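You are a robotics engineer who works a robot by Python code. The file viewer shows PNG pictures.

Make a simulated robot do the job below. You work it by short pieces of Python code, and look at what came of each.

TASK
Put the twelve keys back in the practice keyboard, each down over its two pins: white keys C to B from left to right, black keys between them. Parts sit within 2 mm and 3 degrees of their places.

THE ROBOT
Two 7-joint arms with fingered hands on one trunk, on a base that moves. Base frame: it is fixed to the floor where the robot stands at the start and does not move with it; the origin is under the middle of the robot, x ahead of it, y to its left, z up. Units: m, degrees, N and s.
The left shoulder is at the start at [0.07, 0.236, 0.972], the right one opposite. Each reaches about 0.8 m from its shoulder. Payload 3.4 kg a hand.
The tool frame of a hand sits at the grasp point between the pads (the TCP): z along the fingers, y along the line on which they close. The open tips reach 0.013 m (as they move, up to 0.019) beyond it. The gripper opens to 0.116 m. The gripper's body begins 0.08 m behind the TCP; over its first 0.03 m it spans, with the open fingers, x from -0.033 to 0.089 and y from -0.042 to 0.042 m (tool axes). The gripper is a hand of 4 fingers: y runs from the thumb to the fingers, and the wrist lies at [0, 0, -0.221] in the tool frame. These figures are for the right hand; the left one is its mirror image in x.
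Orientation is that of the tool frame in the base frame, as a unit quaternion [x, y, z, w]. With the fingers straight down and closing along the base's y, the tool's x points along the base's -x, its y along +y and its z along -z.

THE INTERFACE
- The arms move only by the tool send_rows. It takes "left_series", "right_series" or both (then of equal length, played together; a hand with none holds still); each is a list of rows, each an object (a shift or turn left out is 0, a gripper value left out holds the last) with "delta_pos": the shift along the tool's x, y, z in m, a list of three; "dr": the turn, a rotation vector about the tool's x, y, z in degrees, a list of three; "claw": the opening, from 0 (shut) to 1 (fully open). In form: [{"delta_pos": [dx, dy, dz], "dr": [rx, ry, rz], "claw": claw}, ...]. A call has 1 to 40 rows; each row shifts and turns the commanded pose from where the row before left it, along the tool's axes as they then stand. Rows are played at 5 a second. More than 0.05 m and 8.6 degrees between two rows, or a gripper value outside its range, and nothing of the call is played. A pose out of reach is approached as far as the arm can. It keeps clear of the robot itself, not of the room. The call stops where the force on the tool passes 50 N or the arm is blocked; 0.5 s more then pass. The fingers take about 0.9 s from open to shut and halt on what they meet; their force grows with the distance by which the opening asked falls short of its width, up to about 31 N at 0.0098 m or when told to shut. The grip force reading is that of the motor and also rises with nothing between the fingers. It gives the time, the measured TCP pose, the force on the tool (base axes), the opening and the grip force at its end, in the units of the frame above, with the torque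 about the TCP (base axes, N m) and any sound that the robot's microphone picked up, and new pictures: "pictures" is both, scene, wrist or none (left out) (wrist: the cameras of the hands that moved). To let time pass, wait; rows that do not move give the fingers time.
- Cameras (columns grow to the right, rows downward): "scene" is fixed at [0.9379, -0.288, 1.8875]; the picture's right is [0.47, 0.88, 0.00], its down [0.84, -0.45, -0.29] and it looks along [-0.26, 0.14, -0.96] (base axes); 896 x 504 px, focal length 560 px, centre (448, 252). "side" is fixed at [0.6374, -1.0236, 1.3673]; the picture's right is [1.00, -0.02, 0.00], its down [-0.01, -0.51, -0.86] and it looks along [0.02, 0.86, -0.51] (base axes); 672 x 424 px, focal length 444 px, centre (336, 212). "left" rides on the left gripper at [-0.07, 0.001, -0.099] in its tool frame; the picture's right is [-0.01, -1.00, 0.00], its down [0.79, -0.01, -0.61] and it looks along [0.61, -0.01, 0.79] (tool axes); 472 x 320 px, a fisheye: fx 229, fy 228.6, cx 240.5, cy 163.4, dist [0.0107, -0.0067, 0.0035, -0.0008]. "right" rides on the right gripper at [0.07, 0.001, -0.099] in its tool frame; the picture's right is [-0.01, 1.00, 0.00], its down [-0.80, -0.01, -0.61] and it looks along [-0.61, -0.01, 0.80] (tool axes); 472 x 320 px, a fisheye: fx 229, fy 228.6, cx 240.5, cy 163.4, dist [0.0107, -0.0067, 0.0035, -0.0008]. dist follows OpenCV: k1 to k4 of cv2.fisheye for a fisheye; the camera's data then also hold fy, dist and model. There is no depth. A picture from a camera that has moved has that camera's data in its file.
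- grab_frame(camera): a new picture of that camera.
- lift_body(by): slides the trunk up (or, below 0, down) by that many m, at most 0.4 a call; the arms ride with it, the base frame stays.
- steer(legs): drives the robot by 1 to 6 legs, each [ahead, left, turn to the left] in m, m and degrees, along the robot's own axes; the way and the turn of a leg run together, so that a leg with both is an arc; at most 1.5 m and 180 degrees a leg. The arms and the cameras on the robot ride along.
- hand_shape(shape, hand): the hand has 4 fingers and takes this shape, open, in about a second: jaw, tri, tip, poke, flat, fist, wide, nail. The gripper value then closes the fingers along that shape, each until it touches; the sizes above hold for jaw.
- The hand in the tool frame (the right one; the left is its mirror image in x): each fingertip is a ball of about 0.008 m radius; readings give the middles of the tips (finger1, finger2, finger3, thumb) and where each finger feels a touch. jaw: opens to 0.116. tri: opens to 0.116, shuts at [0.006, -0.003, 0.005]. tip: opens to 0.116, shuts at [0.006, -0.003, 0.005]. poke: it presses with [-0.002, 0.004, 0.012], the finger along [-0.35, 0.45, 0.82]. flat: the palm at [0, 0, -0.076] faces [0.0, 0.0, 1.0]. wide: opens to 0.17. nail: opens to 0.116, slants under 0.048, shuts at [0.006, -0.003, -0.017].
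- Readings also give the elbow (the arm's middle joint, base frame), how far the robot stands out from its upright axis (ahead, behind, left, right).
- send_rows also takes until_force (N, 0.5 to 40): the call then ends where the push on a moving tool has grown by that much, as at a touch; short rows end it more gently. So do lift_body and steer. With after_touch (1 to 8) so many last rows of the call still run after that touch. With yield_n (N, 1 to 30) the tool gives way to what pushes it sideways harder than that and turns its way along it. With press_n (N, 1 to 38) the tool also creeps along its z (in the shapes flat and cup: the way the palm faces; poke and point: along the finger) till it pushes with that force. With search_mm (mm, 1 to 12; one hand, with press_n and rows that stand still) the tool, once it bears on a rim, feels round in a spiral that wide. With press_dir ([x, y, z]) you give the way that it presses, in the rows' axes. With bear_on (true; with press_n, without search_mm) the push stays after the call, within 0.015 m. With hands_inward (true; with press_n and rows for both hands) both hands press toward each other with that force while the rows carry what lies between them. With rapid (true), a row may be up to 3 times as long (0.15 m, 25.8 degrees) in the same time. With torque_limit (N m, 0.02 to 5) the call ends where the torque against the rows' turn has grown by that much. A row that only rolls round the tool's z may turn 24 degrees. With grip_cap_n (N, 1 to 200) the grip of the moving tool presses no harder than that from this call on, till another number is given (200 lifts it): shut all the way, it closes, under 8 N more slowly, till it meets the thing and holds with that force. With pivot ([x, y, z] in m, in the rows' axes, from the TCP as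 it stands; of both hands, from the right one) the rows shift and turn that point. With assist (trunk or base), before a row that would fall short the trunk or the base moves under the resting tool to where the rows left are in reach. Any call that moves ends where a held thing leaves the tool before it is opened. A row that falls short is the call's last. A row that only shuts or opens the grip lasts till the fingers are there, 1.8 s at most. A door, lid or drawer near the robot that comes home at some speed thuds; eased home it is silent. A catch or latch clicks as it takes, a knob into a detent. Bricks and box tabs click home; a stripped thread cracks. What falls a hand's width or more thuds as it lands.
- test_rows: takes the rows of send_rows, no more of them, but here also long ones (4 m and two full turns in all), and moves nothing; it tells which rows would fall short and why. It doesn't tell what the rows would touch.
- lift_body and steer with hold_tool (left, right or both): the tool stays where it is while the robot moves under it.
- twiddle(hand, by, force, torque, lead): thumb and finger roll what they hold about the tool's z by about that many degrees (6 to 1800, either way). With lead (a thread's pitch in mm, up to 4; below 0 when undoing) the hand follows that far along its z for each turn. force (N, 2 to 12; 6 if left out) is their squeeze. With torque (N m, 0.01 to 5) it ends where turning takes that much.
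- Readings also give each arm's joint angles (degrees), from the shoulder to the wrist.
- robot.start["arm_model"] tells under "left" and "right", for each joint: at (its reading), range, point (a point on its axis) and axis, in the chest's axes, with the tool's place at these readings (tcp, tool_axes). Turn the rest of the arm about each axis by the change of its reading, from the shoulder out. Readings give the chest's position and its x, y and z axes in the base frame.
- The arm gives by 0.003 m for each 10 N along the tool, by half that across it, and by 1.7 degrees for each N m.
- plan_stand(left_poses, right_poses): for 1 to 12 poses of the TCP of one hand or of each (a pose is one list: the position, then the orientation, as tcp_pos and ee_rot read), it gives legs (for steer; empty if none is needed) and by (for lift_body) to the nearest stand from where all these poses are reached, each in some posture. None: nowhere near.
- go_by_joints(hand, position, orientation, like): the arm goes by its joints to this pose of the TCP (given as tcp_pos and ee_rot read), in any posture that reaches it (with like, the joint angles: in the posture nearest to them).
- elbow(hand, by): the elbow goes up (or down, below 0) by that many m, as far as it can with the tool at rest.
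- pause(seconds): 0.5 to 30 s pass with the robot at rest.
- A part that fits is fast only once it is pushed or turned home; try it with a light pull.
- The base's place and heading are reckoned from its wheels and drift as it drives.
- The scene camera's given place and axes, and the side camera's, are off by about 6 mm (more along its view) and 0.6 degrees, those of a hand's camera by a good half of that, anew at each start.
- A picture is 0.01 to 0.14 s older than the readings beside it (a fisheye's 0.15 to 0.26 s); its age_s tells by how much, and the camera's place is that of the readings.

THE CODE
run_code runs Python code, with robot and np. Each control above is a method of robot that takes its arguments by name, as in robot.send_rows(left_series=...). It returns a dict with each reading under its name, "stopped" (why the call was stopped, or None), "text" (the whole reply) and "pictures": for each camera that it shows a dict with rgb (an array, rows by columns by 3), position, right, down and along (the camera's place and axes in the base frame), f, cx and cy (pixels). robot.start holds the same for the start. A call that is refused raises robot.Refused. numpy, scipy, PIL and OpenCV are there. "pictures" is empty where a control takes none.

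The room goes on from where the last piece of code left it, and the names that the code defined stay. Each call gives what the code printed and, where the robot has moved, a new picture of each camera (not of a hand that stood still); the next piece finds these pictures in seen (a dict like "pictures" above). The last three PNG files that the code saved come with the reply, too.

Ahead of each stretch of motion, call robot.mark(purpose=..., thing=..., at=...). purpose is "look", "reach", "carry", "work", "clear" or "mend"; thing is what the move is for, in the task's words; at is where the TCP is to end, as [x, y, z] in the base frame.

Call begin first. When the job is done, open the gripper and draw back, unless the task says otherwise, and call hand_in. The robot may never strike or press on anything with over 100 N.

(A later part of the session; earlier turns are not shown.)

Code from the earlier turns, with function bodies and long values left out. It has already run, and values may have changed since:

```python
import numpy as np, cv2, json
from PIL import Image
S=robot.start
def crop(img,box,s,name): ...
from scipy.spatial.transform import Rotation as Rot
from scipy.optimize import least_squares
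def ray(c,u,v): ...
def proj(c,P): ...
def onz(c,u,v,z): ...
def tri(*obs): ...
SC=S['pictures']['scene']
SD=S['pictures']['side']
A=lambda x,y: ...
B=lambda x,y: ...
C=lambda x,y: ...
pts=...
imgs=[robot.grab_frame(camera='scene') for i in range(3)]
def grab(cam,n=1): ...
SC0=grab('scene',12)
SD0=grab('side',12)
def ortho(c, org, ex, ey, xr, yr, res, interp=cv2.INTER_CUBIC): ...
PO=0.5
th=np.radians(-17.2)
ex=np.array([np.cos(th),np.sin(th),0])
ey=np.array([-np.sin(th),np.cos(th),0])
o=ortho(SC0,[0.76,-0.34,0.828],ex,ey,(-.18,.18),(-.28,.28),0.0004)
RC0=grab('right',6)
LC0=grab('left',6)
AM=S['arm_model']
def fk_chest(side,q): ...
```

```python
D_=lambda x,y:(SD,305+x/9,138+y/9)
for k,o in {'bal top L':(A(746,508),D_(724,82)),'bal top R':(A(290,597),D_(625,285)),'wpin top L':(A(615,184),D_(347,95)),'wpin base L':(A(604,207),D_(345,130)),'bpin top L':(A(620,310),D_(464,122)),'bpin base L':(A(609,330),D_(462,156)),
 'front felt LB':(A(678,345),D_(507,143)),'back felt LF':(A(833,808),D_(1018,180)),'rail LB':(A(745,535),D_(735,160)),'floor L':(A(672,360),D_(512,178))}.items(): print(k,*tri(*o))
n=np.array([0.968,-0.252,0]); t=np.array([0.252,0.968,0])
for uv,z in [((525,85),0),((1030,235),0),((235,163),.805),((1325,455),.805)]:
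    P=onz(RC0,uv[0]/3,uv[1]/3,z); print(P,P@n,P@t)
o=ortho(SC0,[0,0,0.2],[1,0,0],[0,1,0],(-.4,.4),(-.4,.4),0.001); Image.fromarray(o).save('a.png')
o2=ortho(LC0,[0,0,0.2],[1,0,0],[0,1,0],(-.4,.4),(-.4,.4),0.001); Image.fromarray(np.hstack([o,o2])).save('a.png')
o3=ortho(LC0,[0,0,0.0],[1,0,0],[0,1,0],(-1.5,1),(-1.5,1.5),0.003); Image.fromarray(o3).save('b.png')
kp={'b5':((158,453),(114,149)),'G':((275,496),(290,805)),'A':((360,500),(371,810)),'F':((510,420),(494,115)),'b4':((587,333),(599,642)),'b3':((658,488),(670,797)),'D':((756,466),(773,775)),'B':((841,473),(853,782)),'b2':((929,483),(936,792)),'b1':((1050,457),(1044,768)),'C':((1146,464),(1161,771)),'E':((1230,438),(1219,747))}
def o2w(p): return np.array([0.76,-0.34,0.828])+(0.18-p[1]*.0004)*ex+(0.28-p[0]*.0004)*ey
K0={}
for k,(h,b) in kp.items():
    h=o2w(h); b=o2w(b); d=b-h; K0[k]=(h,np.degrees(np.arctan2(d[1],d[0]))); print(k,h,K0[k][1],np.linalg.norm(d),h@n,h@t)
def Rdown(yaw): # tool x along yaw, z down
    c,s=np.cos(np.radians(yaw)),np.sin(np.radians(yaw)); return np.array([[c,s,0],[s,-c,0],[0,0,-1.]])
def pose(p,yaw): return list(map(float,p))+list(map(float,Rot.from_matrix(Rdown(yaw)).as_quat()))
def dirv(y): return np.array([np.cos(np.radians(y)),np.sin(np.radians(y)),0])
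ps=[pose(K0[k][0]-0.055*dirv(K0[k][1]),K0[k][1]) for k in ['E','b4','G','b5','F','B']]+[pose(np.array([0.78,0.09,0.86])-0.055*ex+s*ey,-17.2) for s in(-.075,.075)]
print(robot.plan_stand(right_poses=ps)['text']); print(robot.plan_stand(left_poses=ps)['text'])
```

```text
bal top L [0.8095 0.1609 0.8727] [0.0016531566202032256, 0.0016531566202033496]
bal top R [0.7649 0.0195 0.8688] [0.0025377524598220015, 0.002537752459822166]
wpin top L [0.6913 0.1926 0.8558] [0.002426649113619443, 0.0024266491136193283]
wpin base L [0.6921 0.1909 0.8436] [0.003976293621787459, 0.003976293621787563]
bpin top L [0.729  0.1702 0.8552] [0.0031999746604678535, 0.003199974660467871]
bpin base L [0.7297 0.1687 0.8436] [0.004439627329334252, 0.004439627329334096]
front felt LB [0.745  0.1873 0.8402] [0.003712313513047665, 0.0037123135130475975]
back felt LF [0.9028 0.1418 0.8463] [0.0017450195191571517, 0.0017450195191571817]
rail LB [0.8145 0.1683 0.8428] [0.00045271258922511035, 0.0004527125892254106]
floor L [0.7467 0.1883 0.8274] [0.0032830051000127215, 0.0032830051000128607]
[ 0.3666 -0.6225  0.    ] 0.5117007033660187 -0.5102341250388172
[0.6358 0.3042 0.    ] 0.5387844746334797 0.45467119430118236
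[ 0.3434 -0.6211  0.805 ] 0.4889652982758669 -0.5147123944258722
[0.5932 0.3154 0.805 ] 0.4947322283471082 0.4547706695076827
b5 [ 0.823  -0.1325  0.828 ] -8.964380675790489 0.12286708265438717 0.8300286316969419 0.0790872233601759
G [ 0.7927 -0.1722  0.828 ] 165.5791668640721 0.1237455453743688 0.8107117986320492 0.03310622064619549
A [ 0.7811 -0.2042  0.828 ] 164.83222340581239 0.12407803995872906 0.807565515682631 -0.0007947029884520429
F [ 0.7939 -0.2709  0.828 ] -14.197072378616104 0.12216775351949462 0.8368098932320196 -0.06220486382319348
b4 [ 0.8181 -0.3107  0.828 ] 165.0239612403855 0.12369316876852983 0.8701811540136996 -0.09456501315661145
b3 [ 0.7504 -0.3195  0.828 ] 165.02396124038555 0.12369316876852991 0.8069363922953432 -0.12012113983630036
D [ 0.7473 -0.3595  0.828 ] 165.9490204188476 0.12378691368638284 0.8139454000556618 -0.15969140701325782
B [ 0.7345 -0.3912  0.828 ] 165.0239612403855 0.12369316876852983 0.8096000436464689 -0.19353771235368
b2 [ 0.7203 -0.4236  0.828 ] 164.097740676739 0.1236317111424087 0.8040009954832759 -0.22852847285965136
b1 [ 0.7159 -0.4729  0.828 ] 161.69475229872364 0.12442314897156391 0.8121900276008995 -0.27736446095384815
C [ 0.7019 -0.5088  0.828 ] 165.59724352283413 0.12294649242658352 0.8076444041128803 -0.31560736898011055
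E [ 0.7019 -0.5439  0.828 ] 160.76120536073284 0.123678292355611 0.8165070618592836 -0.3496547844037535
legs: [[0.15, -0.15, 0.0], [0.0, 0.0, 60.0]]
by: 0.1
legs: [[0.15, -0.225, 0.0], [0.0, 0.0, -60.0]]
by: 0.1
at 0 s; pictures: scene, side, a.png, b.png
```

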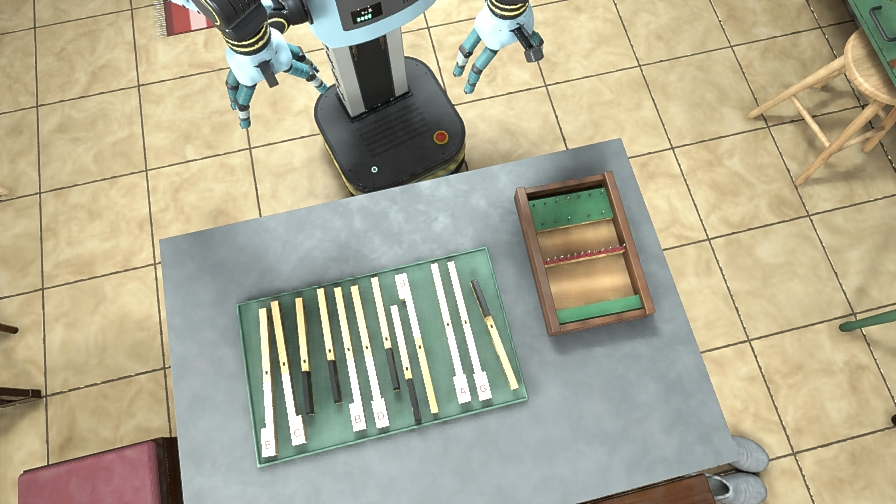

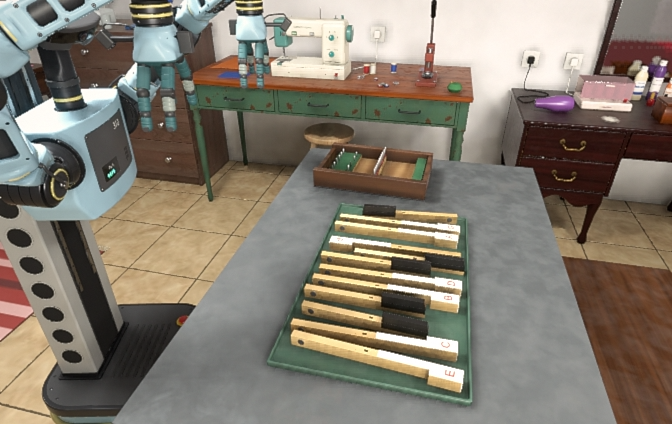

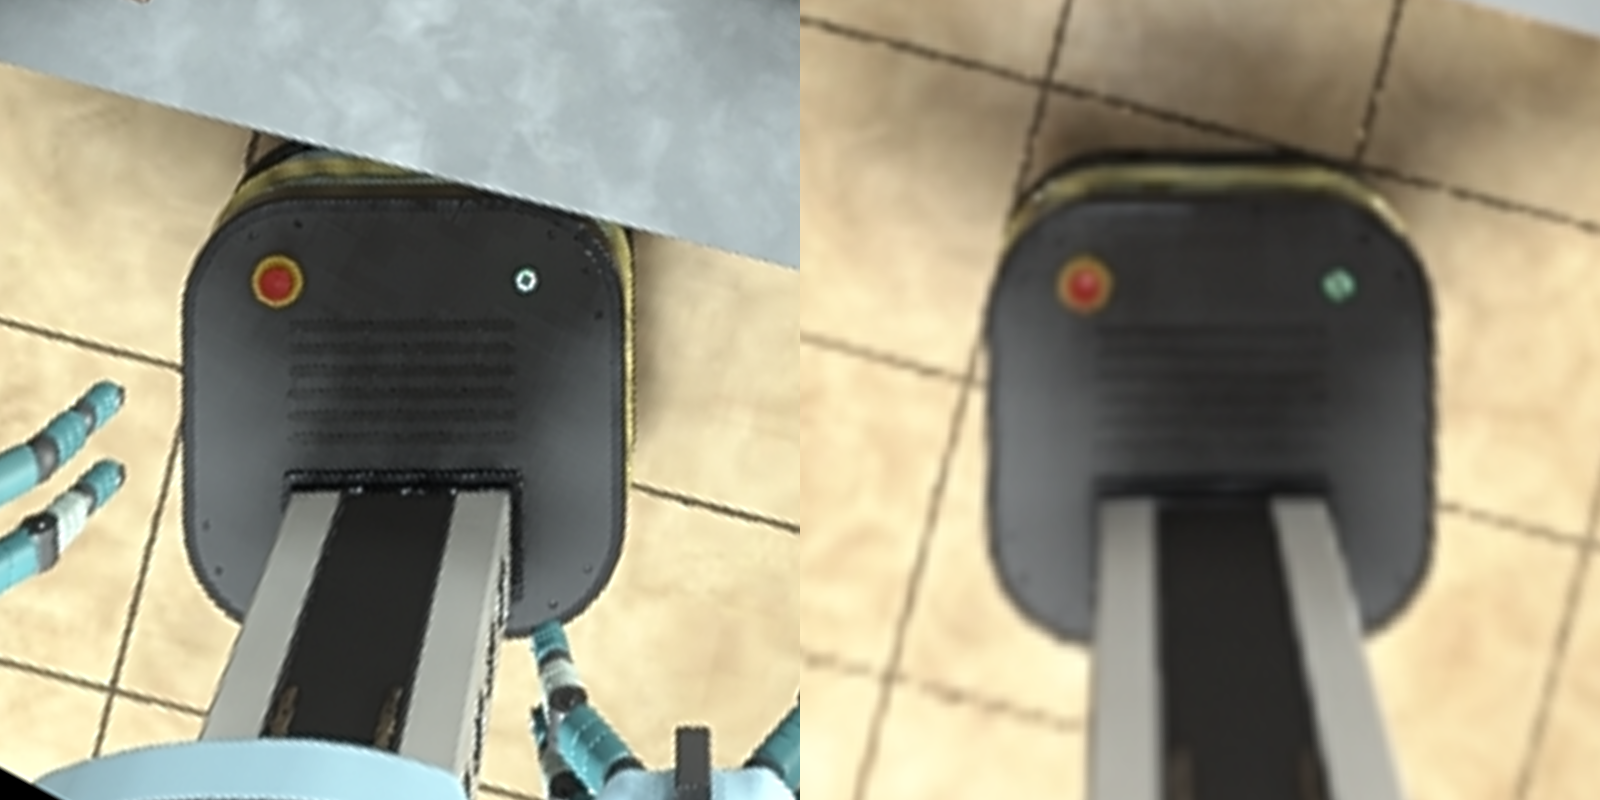

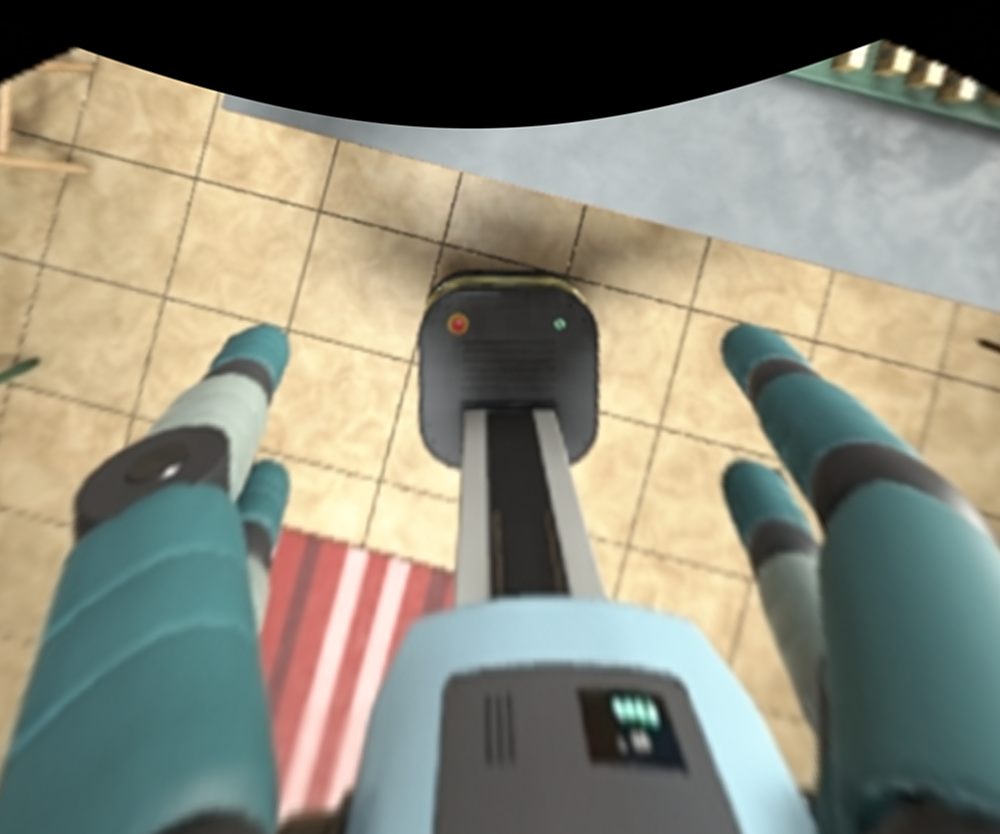

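```python
def ik(side,p,R,q0,wq=0.0005,qref=None,wr=0.0):
    rg=np.array(AM[side]['range'],float)
    if qref is None: qref=rg.mean(1)
    def f(q):
        pp,RR,_=fk_chest(side,q)
        return np.r_[(pp-p)*10,Rot.from_matrix(RR@R.T).as_rotvec()*3,wq*np.radians(q-q0)*20,wr*((q-qref)/(rg[:,1]-rg[:,0])*2)**3]
    r=least_squares(f,np.clip(q0,rg[:,0]+.01,rg[:,1]-.01),bounds=(rg[:,0],rg[:,1]),max_nfev=30)
    return r.x,np.linalg.norm(r.fun[:3])/10
def tochest(p,R,bx,by,h,cz):
    Rz=Rot.from_euler('z',h,degrees=True).as_matrix(); return Rz.T@(p-np.array([bx,by,cz])),Rz.T@R
def sim(path,st,q,side='right'):
    out=[]
    for (p0,y0),(p1,y1) in zip(path[:-1],path[1:]):
        N=6; em=0
        for s in np.linspace(0,1,N+1)[1:]:
            p,R=tochest(p0+(p1-p0)*s,Rdown(y0+(y1-y0)*s),*st)
            q,e=ik(side,p,R,q,wr=0.05); em=max(em,e)
        out.append((q.copy(),em))
    return out
caseG=np.array([0.787,0.09,0.87])-0.055*ex
for h,nn,tt,cz in [(60,0.2,-0.08,1.07),(45,0.2,0.0,1.07),(75,0.21,-0.1,1.07),(60,0.2,-0.08,1.17)]:
    b=nn*n+tt*t; st=(b[0],b[1],h,cz)
    Rz=Rot.from_euler('z',h,degrees=True).as_matrix()
    p0=Rz@np.array([0.375,-0.283,0.157])+[b[0],b[1],cz]
    g=lambda k:K0[k][0]-0.055*dirv(K0[k][1])
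    for sgn in (1,):
        path=[(p0,180+h),(g('E'),161),(caseG+.075*ey,343),(g('b4'),165),(caseG-.075*ey,343),(g('F'),346)]
        print(h,b)
        for q,e in sim(path,st,np.array(AM['right']['at'])): print('  ',q.round(0),round(e,4))
```

```text
60 [ 0.1734 -0.1278  0.    ]
   [  70.  141. -104.   69.  -64.   72.   90.] 0.0084
   [ 97.  51. -97.  71. -85.  90.   7.] 0.0002
   [ 23. 123. -73.  79. -45.  59. 114.] 0.0
   [-19. 115.   9. 111. -71.  72.  11.] 0.0
   [ 59. 137. -83. 120. -77.  66. -34.] 0.0001
45 [ 0.1936 -0.0504  0.    ]
   [ 35. 123. -98.  62. -32.  62.  75.] 0.0001
   [  98.   40. -100.   75.  -82.   88.    7.] 0.0001
   [ 11. 114. -49.  76. -55.  65. 115.] 0.0
   [-34. 124.  27. 113. -68.  69.   8.] 0.0001
   [ 52. 126. -73. 119. -77.  67. -38.] 0.0001
75 [ 0.1781 -0.1497  0.    ]
   [ 125.  147.  -52.   58. -152.  112.   70.] 0.0951
   [ 80.  75. -74.  85. -93.  96.  11.] 0.0504
   [   2.  129. -100.   78.    8.   51.   78.] 0.0001
   [ 38. 116. -47. 119. -75.  75.  12.] 0.0002
   [ -45.  147.  -91.  119.   64.   53. -144.] 0.0176
60 [ 0.1734 -0.1278  0.    ]
   [  50.  121. -132.   63.  -16.   48.   70.] 0.0139
   [ 80.  50. -89.  69. -94.  82.   6.] 0.0001
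   [  4. 112. -71.  74. -32.  44. 106.] 0.0
   [  47.   80.  -58.  109. -100.   83.   15.] 0.0
   [ 27. 126. -83. 115. -71.  34. -34.] 0.0001
at 0 s; pictures: none, as the robot has not moved
```

```python
robot.mark(purpose='reach',thing='white key F',at=[0.74,-0.257,0.83])
r=robot.lift_body(by=0.13); print(r['text'])
r=robot.steer(legs=[[0.096,-0.197,60.3]]); print(r['text'])
R_=r
```

```text
clock: 2.2
left_tcp_pos: [0.4748, 0.0601, 1.2275]
left_ee_rot: [-0.001, 1.0, 0.0, -0.001]
left_ft_force: [-0.3, 0.1, 0.0]
left_ft_torque: [-0.02, -0.02, -0.01]
left_opening: 0.1161
left_grip_force: 0.1
left_shape: jaw
left_fingertips: [[-0.0187, 0.0663, 0.0052], [0.0192, 0.067, 0.005], [0.0192, -0.0657, 0.005], [-0.0191, -0.0666, 0.0052]]
left_joint angles: [138.9, 2.5, -110.7, 42.2, -43.7, 114.9, -48.9]
left_elbow: [0.2579, 0.2222, 1.3039]
right_tcp_pos: [0.3808, -0.2854, 1.2559]
right_ee_rot: [0.001, 1.0, 0.0, -0.001]
right_ft_force: [0.3, 0.7, 0.5]
right_ft_torque: [-0.01, 0.0, -0.01]
right_opening: 0.1157
right_grip_force: 0.0
right_shape: jaw
right_fingertips: [[0.0183, 0.066, 0.0058], [-0.019, 0.0652, 0.0047], [-0.0184, -0.0658, 0.0046], [0.0193, -0.0663, 0.0051]]
right_joint angles: [-7.6, 146.5, 36.4, 76.6, -34.5, 113.8, 112.9]
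right_elbow: [0.1232, -0.3737, 1.3346]
trunk travel left (down, up): [-0.609, 0.331]
robot x, y, heading: [0.002, -0.0011, -0.3]
stands out: [0.571, 0.263, 0.298, 0.449]
chest position: [0.002, -0.0007, 1.1012]
chest axes: [[1.0, 0.0, -0.0025], [0.0, 1.0, 0.0009], [0.0025, -0.0009, 1.0]]
clock: 5.4
left_tcp_pos: [0.3517, 0.3303, 1.228]
left_ee_rot: [-0.503, 0.864, 0.0, 0.0]
left_ft_force: [-0.2, -0.2, -0.4]
left_ft_torque: [0.01, 0.02, -0.02]
left_opening: 0.1161
left_grip_force: 0.1
left_shape: jaw
left_fingertips: [[-0.0187, 0.0663, 0.0052], [0.0192, 0.067, 0.005], [0.0192, -0.0657, 0.005], [-0.0191, -0.0666, 0.0052]]
left_joint angles: [139.0, 2.4, -110.7, 41.9, -43.7, 115.1, -49.0]
left_elbow: [0.1035, 0.2232, 1.3024]
right_tcp_pos: [0.6051, 0.0779, 1.2569]
right_ee_rot: [-0.503, 0.864, 0.002, -0.001]
right_ft_force: [0.7, -0.2, -0.1]
right_ft_torque: [0.0, 0.01, -0.02]
right_opening: 0.1157
right_grip_force: 0.0
right_shape: jaw
right_fingertips: [[0.0183, 0.066, 0.0058], [-0.019, 0.0652, 0.0047], [-0.0184, -0.0658, 0.0046], [0.0193, -0.0663, 0.0051]]
right_joint angles: [-7.5, 146.5, 36.4, 76.7, -34.4, 113.8, 112.9]
right_elbow: [0.5542, -0.1853, 1.3348]
trunk travel left (down, up): [-0.609, 0.331]
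robot x, y, heading: [0.173, -0.112, 60.8]
stands out: [0.57, 0.263, 0.298, 0.449]
chest position: [0.1711, -0.1105, 1.1022]
chest axes: [[0.4937, 0.8696, -0.002], [-0.8696, 0.4937, 0.0005], [0.0014, 0.0015, 1.0]]
at 5 s; pictures: scene, right, left, side
```

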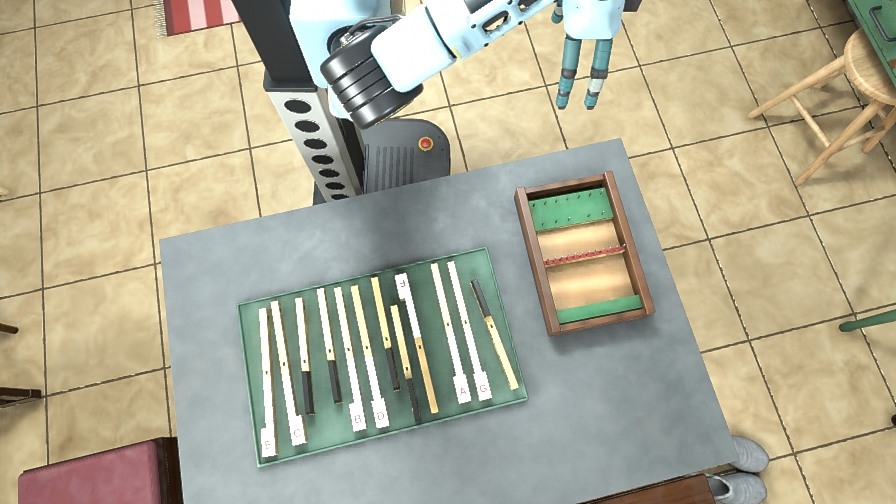

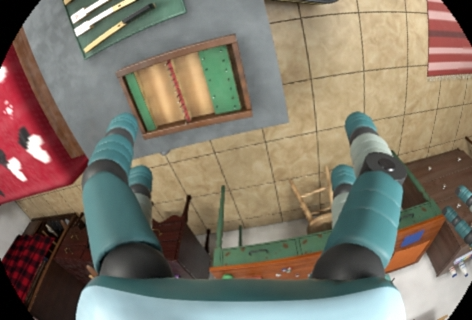

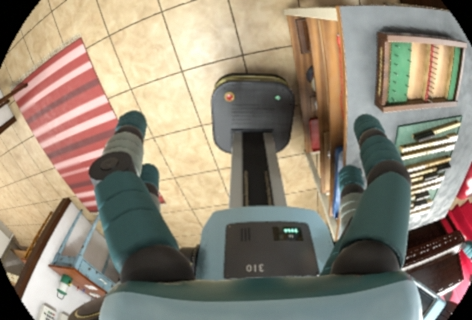

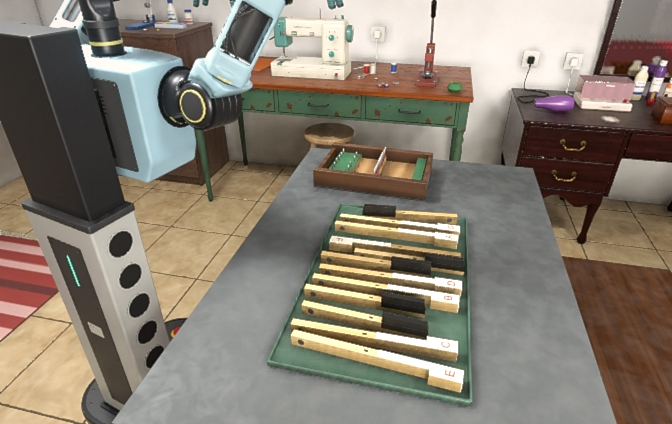

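```python
print(R_['right_tcp_pos'],R_['right_ee_rot'])
def mpose(r): return np.array(r['right_tcp_pos'],float),Rot.from_quat(r['right_ee_rot']).as_matrix()
CMD=list(mpose(R_)); CLAW=[1.0]
VIEWS=[]
def snap(tag,n=4):
    p=grab('right',n); p['tag']=tag; p['tp'],p['tR']=mpose(R_); p['cp'],p['cR']=CMD[0].copy(),CMD[1].copy(); p['tips']=np.array(R_['right_fingertips']); VIEWS.append(p); return p
v=snap('start')
print(v['tR'].T@(v['position']-v['tp']), v['tR'].T@v['right'],v['tR'].T@v['down'],v['tR'].T@v['along'])
def mkrows(poses,claws=None,start=None):
    p,R=start if start is not None else CMD; rows=[]
    for i,(p1,R1) in enumerate(poses):
        row={'delta_pos':[float(x) for x in R.T@(p1-p)],'dr':[float(x) for x in np.degrees(Rot.from_matrix(R.T@R1).as_rotvec())]}
        if claws is not None and claws[i] is not None: row['claw']=float(claws[i])
        rows.append(row); p,R=p1,R1
    return rows
def yawof(R): return np.degrees(np.arctan2(R[1,0],R[0,0]))
def ease(N,a=0.25):
    tt=(np.arange(N)+.5)/N; v=np.minimum(1,np.minimum(tt,1-tt)/a+.15); return np.cumsum(v)/v.sum()
def line(p1,R1,step=0.04,rstep=8.0,start=None,turn=None,smooth=True):
    p0,R0=start if start is not None else CMD
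    p1=np.asarray(p1,float)
    if turn is None: turn=(yawof(R1)-yawof(R0)+180)%360-180
    Rz=lambda a:Rot.from_euler('z',a,degrees=True).as_matrix()
    rest=Rot.from_matrix((Rz(turn)@R0).T@R1).as_rotvec()
    L=np.linalg.norm(p1-p0); ang=np.hypot(turn,np.degrees(np.linalg.norm(rest)))
    N=max(1,int(np.ceil(max(L/step,ang/rstep))))
    while True:
        ss=ease(N) if smooth else np.arange(1,N+1)/N
        d=np.diff(np.r_[0,ss]).max()
        if d*L<=step+1e-9 and d*ang<=rstep+1e-9: break
        N+=1
    return [(p0+(p1-p0)*s,Rz(turn*s)@R0@Rot.from_rotvec(rest*s).as_matrix()) for s in ss]
def play(poses,claws=None,show=True,**kw):
    global R_
    R_=robot.send_rows(right_series=mkrows(poses,claws),**kw)
    CMD[0],CMD[1]=poses[-1][0].copy(),poses[-1][1].copy()
    if show: status()
    return R_
def status():
    p,R=mpose(R_)
    print('t',R_['clock'],'stop',R_['stopped'],'p',p,'err mm',((p-CMD[0])*1e3).round(1),'rot err',np.degrees(Rot.from_matrix(R@CMD[1].T).as_rotvec()).round(2),'F',R_['right_ft_force'],'T',R_['right_ft_torque'],'open',R_['right_opening'],'gf',R_['right_grip_force'],'q',R_['right_joint angles'],'cz',R_['chest position'][2])
gp=lambda k:K0[k][0]-0.058*dirv(K0[k][1])
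up=lambda z:np.array([0,0,z])
seq=line(gp('F')+up(.06),Rdown(346),step=.3,rstep=30,smooth=False)
seq+=line(caseG+up(.03),Rdown(343),start=seq[-1],step=.3,rstep=30,smooth=False)
seq+=line(gp('E'),Rdown(161),start=seq[-1],turn=-182,step=.3,rstep=30,smooth=False)
seq+=line(caseG+.075*ey+up(.03),Rdown(343),start=seq[-1],turn=182,step=.3,rstep=30,smooth=False)
seq+=line(gp('b4'),Rdown(165),start=seq[-1],turn=-178,step=.3,rstep=30,smooth=False)
print(robot.test_rows(right_series=mkrows(seq))['text'])
```

```text
[0.6051, 0.0779, 1.2569] [-0.503, 0.864, 0.002, -0.001]
[ 0.0708 -0.0007 -0.0992] [-0.0088  0.9999  0.0039] [-0.7952 -0.0047 -0.6062] [-0.6062 -0.0085  0.7952]
every row is in reach
right fingertips at the last pose, as now bent (base frame): [[0.873, -0.259, 0.825], [0.91, -0.269, 0.825], [0.876, -0.396, 0.825], [0.839, -0.386, 0.825]]
at 5 s; pictures: scene, side
```

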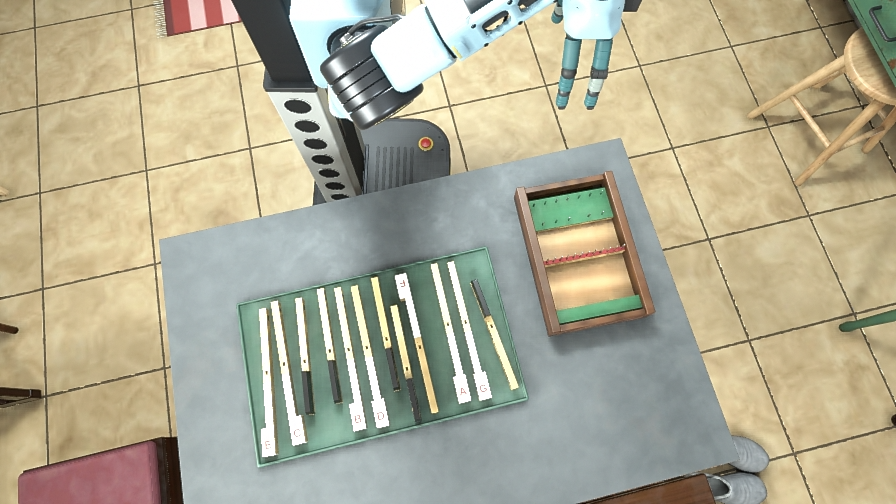

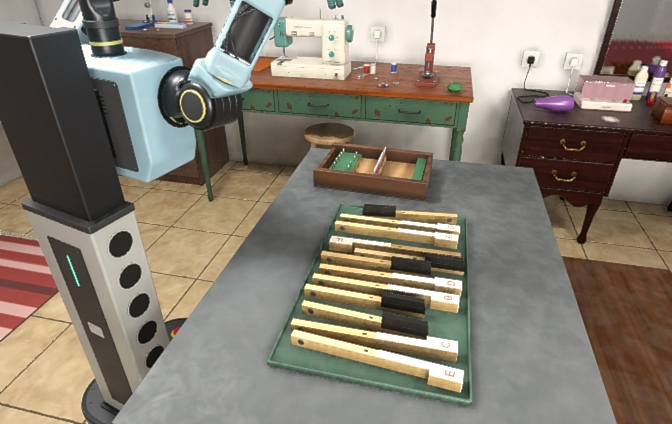

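```python
robot.mark(purpose='reach',thing='white key F',at=[float(x) for x in gp('F')])
ps=line(gp('F')+np.array([-.015,.04,.14]),Rdown(335))
play(ps,np.linspace(.95,.3,len(ps)))
v=snap('F high'); print(v['tR'].T@(v['position']-v['tp']), v['tR'].T@v['right'],v['tR'].T@v['down'],v['tR'].T@v['along']); print(R_['right_fingertips'])
crop(v['rgb'],(0,0,472,320),3,'a.png')
```

```text
t 9.9 stop None p [ 0.722  -0.2176  0.969 ] err mm [-0.7 -0.9  1. ] rot err [-0.11  0.02 -0.07] F [0.7, -0.3, -0.7] T [0.0, 0.01, -0.01] open 0.0348 gf 0.0 q [72.0, 139.7, -66.6, 123.0, -72.4, 92.0, -18.1] cz 1.1026
[ 0.0726 -0.0016 -0.1022] [-0.0096  1.      0.0002] [-0.7953 -0.0074 -0.6063] [-0.6062 -0.006   0.7952]
[[0.0191, 0.0252, 0.0051], [-0.0191, 0.025, 0.0046], [-0.0183, -0.0249, 0.0048], [0.019, -0.0263, 0.005]]
at 10 s; pictures: scene, right, side, a.png
```

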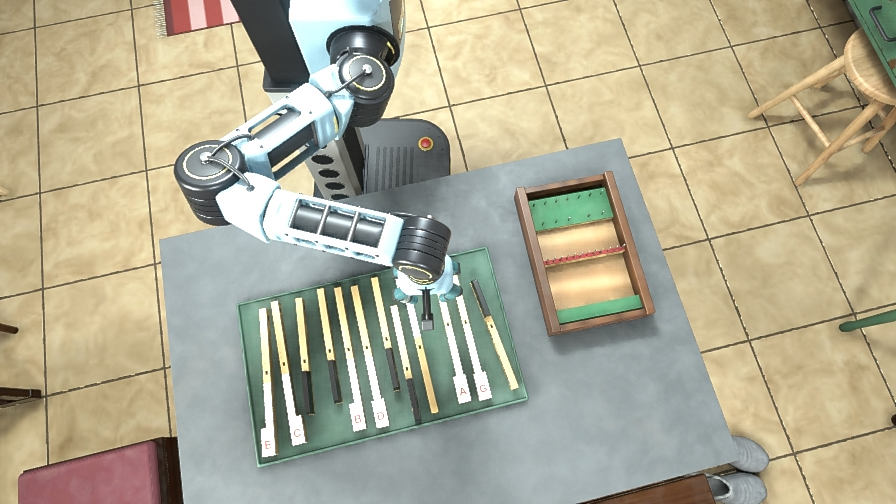

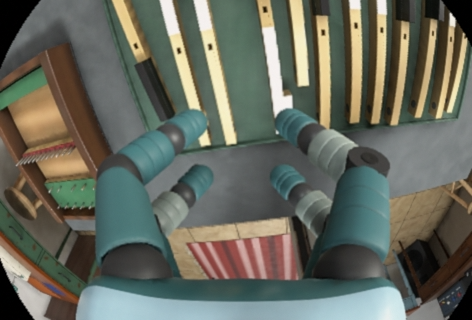

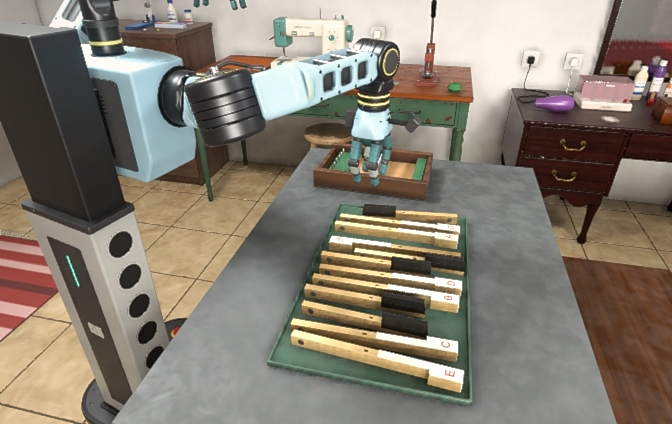

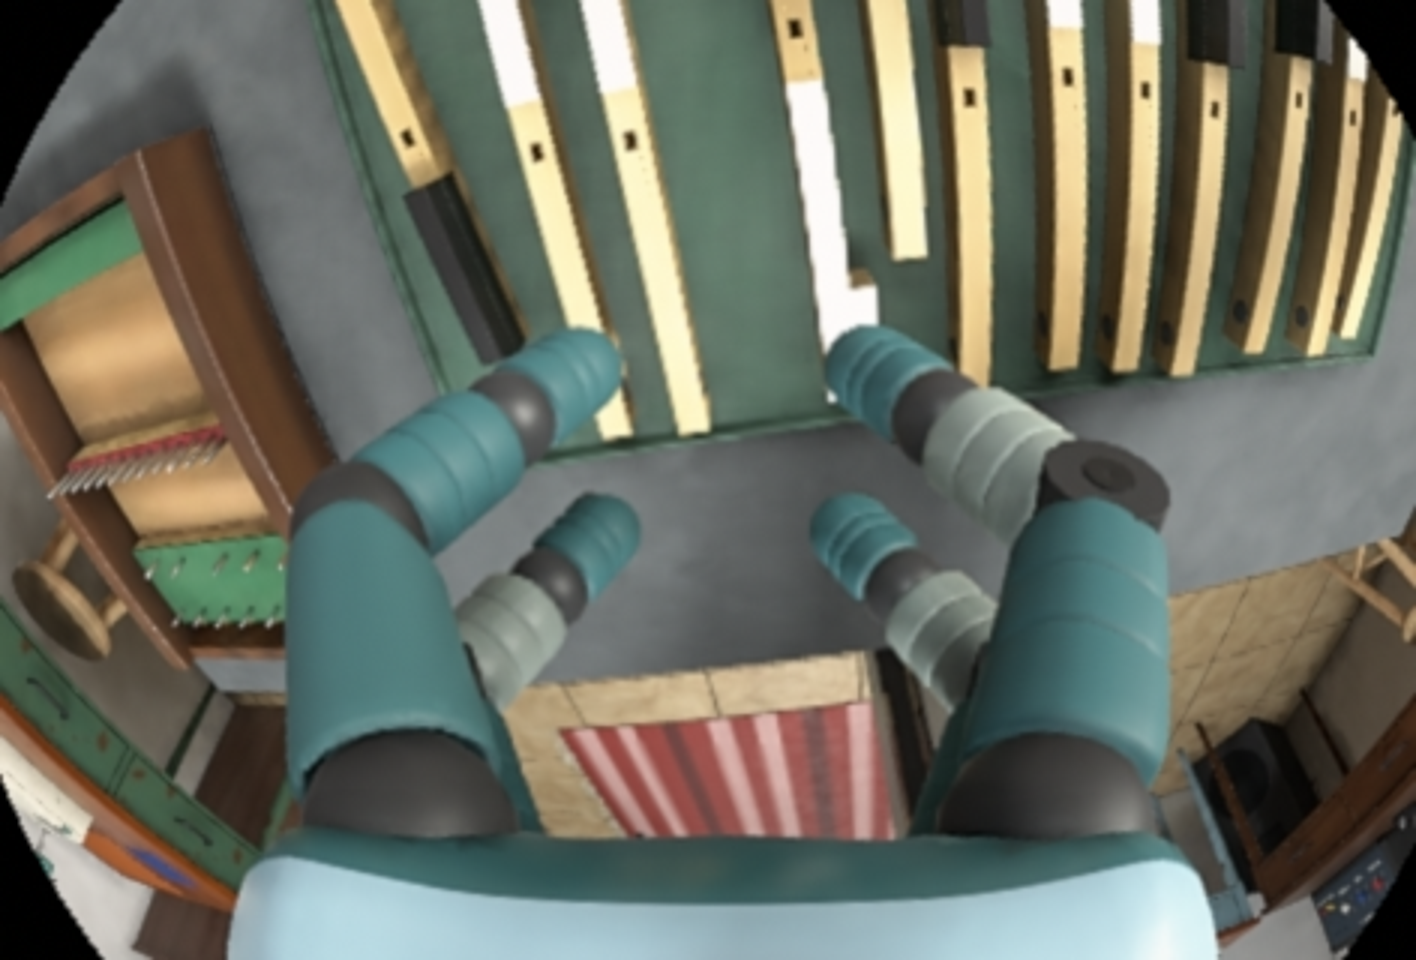

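```python
g=robot.grab_frame(camera='right'); print(g['text'],g['taken']); print({a:b for a,b in g['pictures']['right'].items() if a!='rgb'})
print({a:b for a,b in seen['right'].items() if a!='rgb'})
print(R_['text'])
print(CMD[0]+CMD[1]@np.array([.07,.001,-.099]))
print([x for x in dir(robot) if not x.startswith('_')])
```

```text
taken 
{'position': array([ 0.7885, -0.2467,  1.0712]), 'right': array([-0.4324, -0.9017,  0.0017]), 'down': array([-0.717 ,  0.3449,  0.6059]), 'along': array([-0.5469,  0.2608, -0.7955]), 'f': 229.0, 'cx': 240.5, 'cy': 163.4, 'fy': 228.6, 'dist': array([ 0.0107, -0.0067,  0.0035, -0.0008]), 'model': 'fisheye', 'age_s': 0.212}
{'position': array([ 0.7885, -0.2467,  1.0712]), 'right': array([-0.4324, -0.9017,  0.0017]), 'down': array([-0.717 ,  0.3449,  0.6059]), 'along': array([-0.5469,  0.2608, -0.7955]), 'f': 229.0, 'cx': 240.5, 'cy': 163.4, 'fy': 228.6, 'dist': array([ 0.0107, -0.0067,  0.0035, -0.0008]), 'model': 'fisheye', 'age_s': 0.212}
clock: 9.9
left_tcp_pos: [0.3532, 0.3302, 1.2284]
left_ee_rot: [-0.503, 0.864, 0.0, -0.001]
left_ft_force: [-0.6, -0.5, -0.4]
left_ft_torque: [-0.02, -0.03, 0.0]
left_opening: 0.1161
left_grip_force: 0.0
left_shape: jaw
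left_fingertips: [[-0.0187, 0.0663, 0.0052], [0.0192, 0.067, 0.005], [0.0192, -0.0657, 0.005], [-0.0191, -0.0666, 0.0052]]
left_joint angles: [138.8, 2.5, -110.8, 42.1, -43.8, 114.9, -49.1]
left_elbow: [0.1073, 0.2231, 1.3007]
right_tcp_pos: [0.722, -0.2176, 0.969]
right_ee_rot: [0.976, -0.217, 0.0, 0.001]
right_ft_force: [0.7, -0.3, -0.7]
right_ft_torque: [0.0, 0.01, -0.01]
right_opening: 0.0348
right_grip_force: 0.0
right_shape: jaw
right_fingertips: [[0.0191, 0.0252, 0.0051], [-0.0191, 0.025, 0.0046], [-0.0183, -0.0249, 0.0048], [0.019, -0.0263, 0.005]]
right_joint angles: [72.0, 139.7, -66.6, 123.0, -72.4, 92.0, -18.1]
right_elbow: [0.495, -0.4203, 1.1744]
right joints allow a turn about the tool's z of: [190.0, -150.0]
trunk travel left (down, up): [-0.609, 0.331]
robot x, y, heading: [0.173, -0.1121, 60.8]
stands out: [0.57, 0.263, 0.297, 0.628]
chest position: [0.1728, -0.1113, 1.1026]
chest axes: [[0.4939, 0.8695, -0.0012], [-0.8695, 0.4939, 0.0015], [0.0019, 0.0004, 1.0]]
[ 0.7857 -0.2472  1.067 ]
['Refused', 'start']
at 10 s; pictures: none, as the robot has not moved
```

```python
from scipy.ndimage import map_coordinates, gaussian_filter
M0p=np.array([.07,.001,-.099]); M0R=np.array([[-0.0096,1.,0.0002],[-0.7953,-0.0074,-0.6063],[-0.6062,-0.006,0.7952]]).T
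u_,_,vt_=np.linalg.svd(M0R); M0R=u_@vt_
INTR={k:v[k] for k in ('f','fy','cx','cy','dist','model')}
def mkcam(p,R,base=None):
    c=dict(base if base is not None else INTR); c.update(position=np.array(p),right=R[:,0],down=R[:,1],along=R[:,2]); return c
def rv(x): return Rot.from_rotvec(x).as_matrix()
def toolcam(m,base=None): return mkcam(M0p+m[:3],rv(m[3:6])@M0R,base)
def samp(img,uv):
    uv=np.asarray(uv)
    if img.ndim==2: return map_coordinates(img,[uv[...,1]-.5,uv[...,0]-.5],order=3,mode='nearest')
    return np.stack([samp(img[...,i],uv) for i in range(img.shape[2])],-1)
def edge(img,uv,nrm,w=3.0,sign=0):
    s=np.arange(-w-1,w+1.01,.1); P=uv[:,None,:]+s[None,:,None]*nrm[:,None,:]
    I=samp(img,P); g=I[:,14:]-I[:,:-14]; sm=s[7:-7]
    g=np.linalg.norm(g,axis=-1) if g.ndim==3 else (np.abs(g) if sign==0 else g*sign)
    i=g.argmax(1); ok=(i>0)&(i<len(sm)-1)
    return uv+sm[i][:,None]*nrm,g.max(1)*ok
def show(img,box,s,name,pts=(),lines=()):
    im=np.array(Image.fromarray(img).crop(box).resize(((box[2]-box[0])*s,(box[3]-box[1])*s),Image.BICUBIC))
    for L,col in lines:
        cv2.polylines(im,[np.round(((np.asarray(L)-box[:2])*s-.5)*16).astype(np.int32)],False,col,1,cv2.LINE_AA,4)
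    for P,col in pts:
        for q in np.atleast_2d(P): cv2.circle(im,tuple(int(z) for z in np.round(((q-box[:2])*s-.5)*16)),28,col,-1,cv2.LINE_AA,4)
    if name: Image.fromarray(im).save(name)
    return im
def ballrim(c,P,r,angs):
    d=P-c['position']; D=np.linalg.norm(d); d/=D; a=np.cross(c['down'],d); a/=np.linalg.norm(a); b=np.cross(d,a)
    return P-d*r*r/D+r*np.sqrt(1-r*r/D/D)*(np.cos(angs)[:,None]*a+np.sin(angs)[:,None]*b)
c=toolcam(np.zeros(6)); ims=[]
for vv,h in ((VIEWS[0],.066),(VIEWS[1],.0254)):
    L=[(proj(c,ballrim(c,np.array([x,y,.005]),.008,np.linspace(0,6.29,40))),(255,0,0)) for x in(.019,-.019) for y in (h,-h)]
    ims.append(show(vv['rgb'],(90,95,400,205),5,None,lines=L))
Image.fromarray(np.vstack(ims)).save('a.png')
```

```text
at 10 s; pictures: a.png
```

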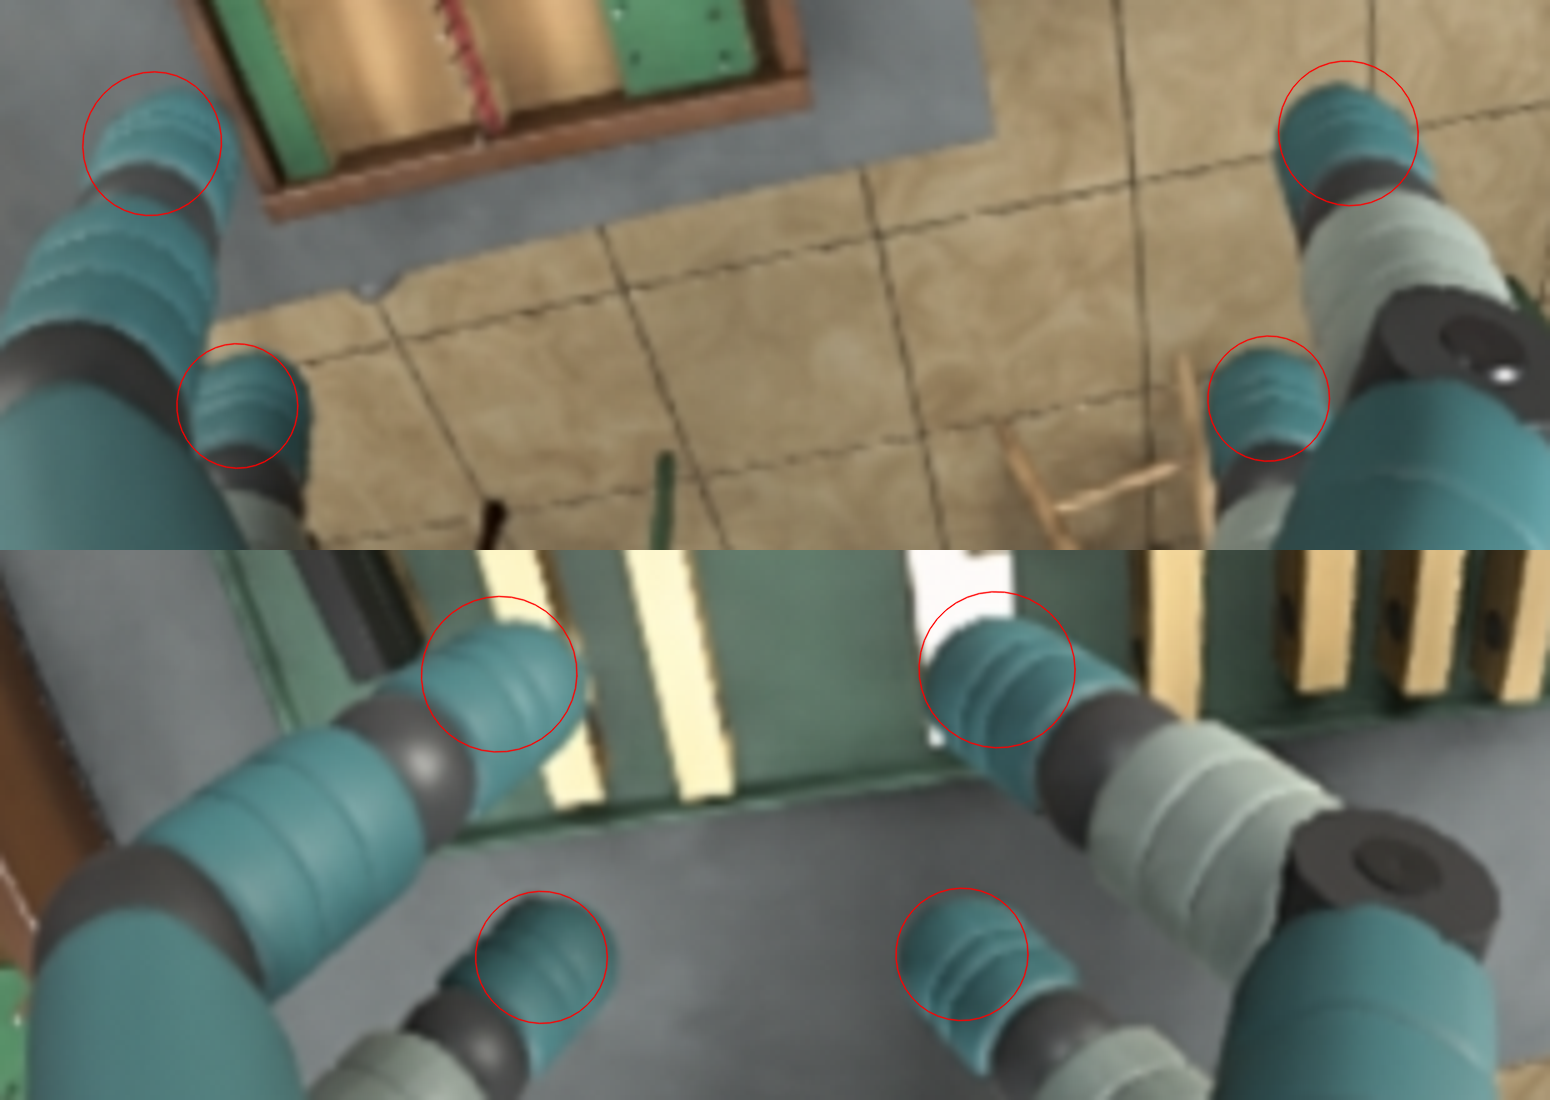

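```python
def tipobs(m,r,vv,h,w):
    c=toolcam(m); out=[]
    for x in (.019,-.019):
        for y in (h,-h):
            P=np.array([x,y,.005]); a=np.radians(np.linspace(-100,0,9) if y<0 else np.linspace(-180,-80,9))
            uv=proj(c,ballrim(c,P,r,a)); nr=uv-proj(c,P); nr/=np.linalg.norm(nr,axis=1)[:,None]
            e,g=edge(vv['f32'],uv,nr,w)
            out+=[(P,q) for q,gg in zip(e,g) if gg>10]
    return out
def tipres(m,r,obs):
    c=toolcam(m); res=[]
    for P,q in obs:
        o,d=ray(c,*q); res.append((np.linalg.norm(np.cross(P-o,d))-r)*1e3)
    return np.array(res)
x=np.r_[.002,0,0,0,0,0,.008]
for w in (3.5,2,1.5):
    TOBS=tipobs(x[:6],x[6],VIEWS[0],.066,w)+tipobs(x[:6],x[6],VIEWS[1],.0254,w)
    x=least_squares(lambda x:np.r_[tipres(x[:6],x[6],TOBS)/.5,x[:3]/.002,x[3:6]/.005,(x[6]-.008)/.0005],x,loss='soft_l1').x
    print(x*1e3,np.std(tipres(x[:6],x[6],TOBS)))
MNT=x[:6].copy()
c=toolcam(MNT); ims=[]
for vv,h in ((VIEWS[0],.066),(VIEWS[1],.0254)):
    L=[(proj(c,ballrim(c,np.array([xx,y,.005]),x[6],np.linspace(0,6.29,40))),(255,0,0)) for xx in(.019,-.019) for y in (h,-h)]
    ims.append(show(vv['rgb'],(90,95,400,205),5,None,lines=L))
Image.fromarray(np.vstack(ims)).save('a.png')
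def wcam(vv,m=None,d=np.zeros(6),src='c'):
    m=MNT if m is None else m
    p,R=(vv['cp'],vv['cR']) if src=='c' else (vv['tp'],vv['tR'])
    R=rv(d[3:])@R; p=p+d[:3]
    return mkcam(p+R@(M0p+m[:3]),R@rv(m[3:6])@M0R,vv)
vv=VIEWS[1]; c=wcam(vv)
show(vv['rgb'],(90,0,472,160),4,'b.png',pts=[(proj(c,np.array([K0[k][0] for k in K0])),(255,0,0)),(proj(c,np.array([K0[k][0]+.1235*dirv(K0[k][1]) for k in K0])),(0,0,255))])
vv=VIEWS[0]; c=wcam(vv)
show(vv['rgb'],(50,0,300,160),6,'c.png',pts=[(proj(c,np.array([K0[k][0] for k in K0])),(255,0,0))]);
```

```text
[ 4.3663 -1.0779 -1.48    0.651  -9.8992 -3.2243  7.949 ] 0.371754045174369
[ 3.8444 -1.1571 -1.596   0.934  -5.6916 -3.7871  8.04  ] 0.25236154269440014
[ 3.9183 -1.1455 -1.4634  0.8701 -6.6548 -3.7124  8.0457] 0.2514622268920818
at 10 s; pictures: a.png, b.png, c.png
```

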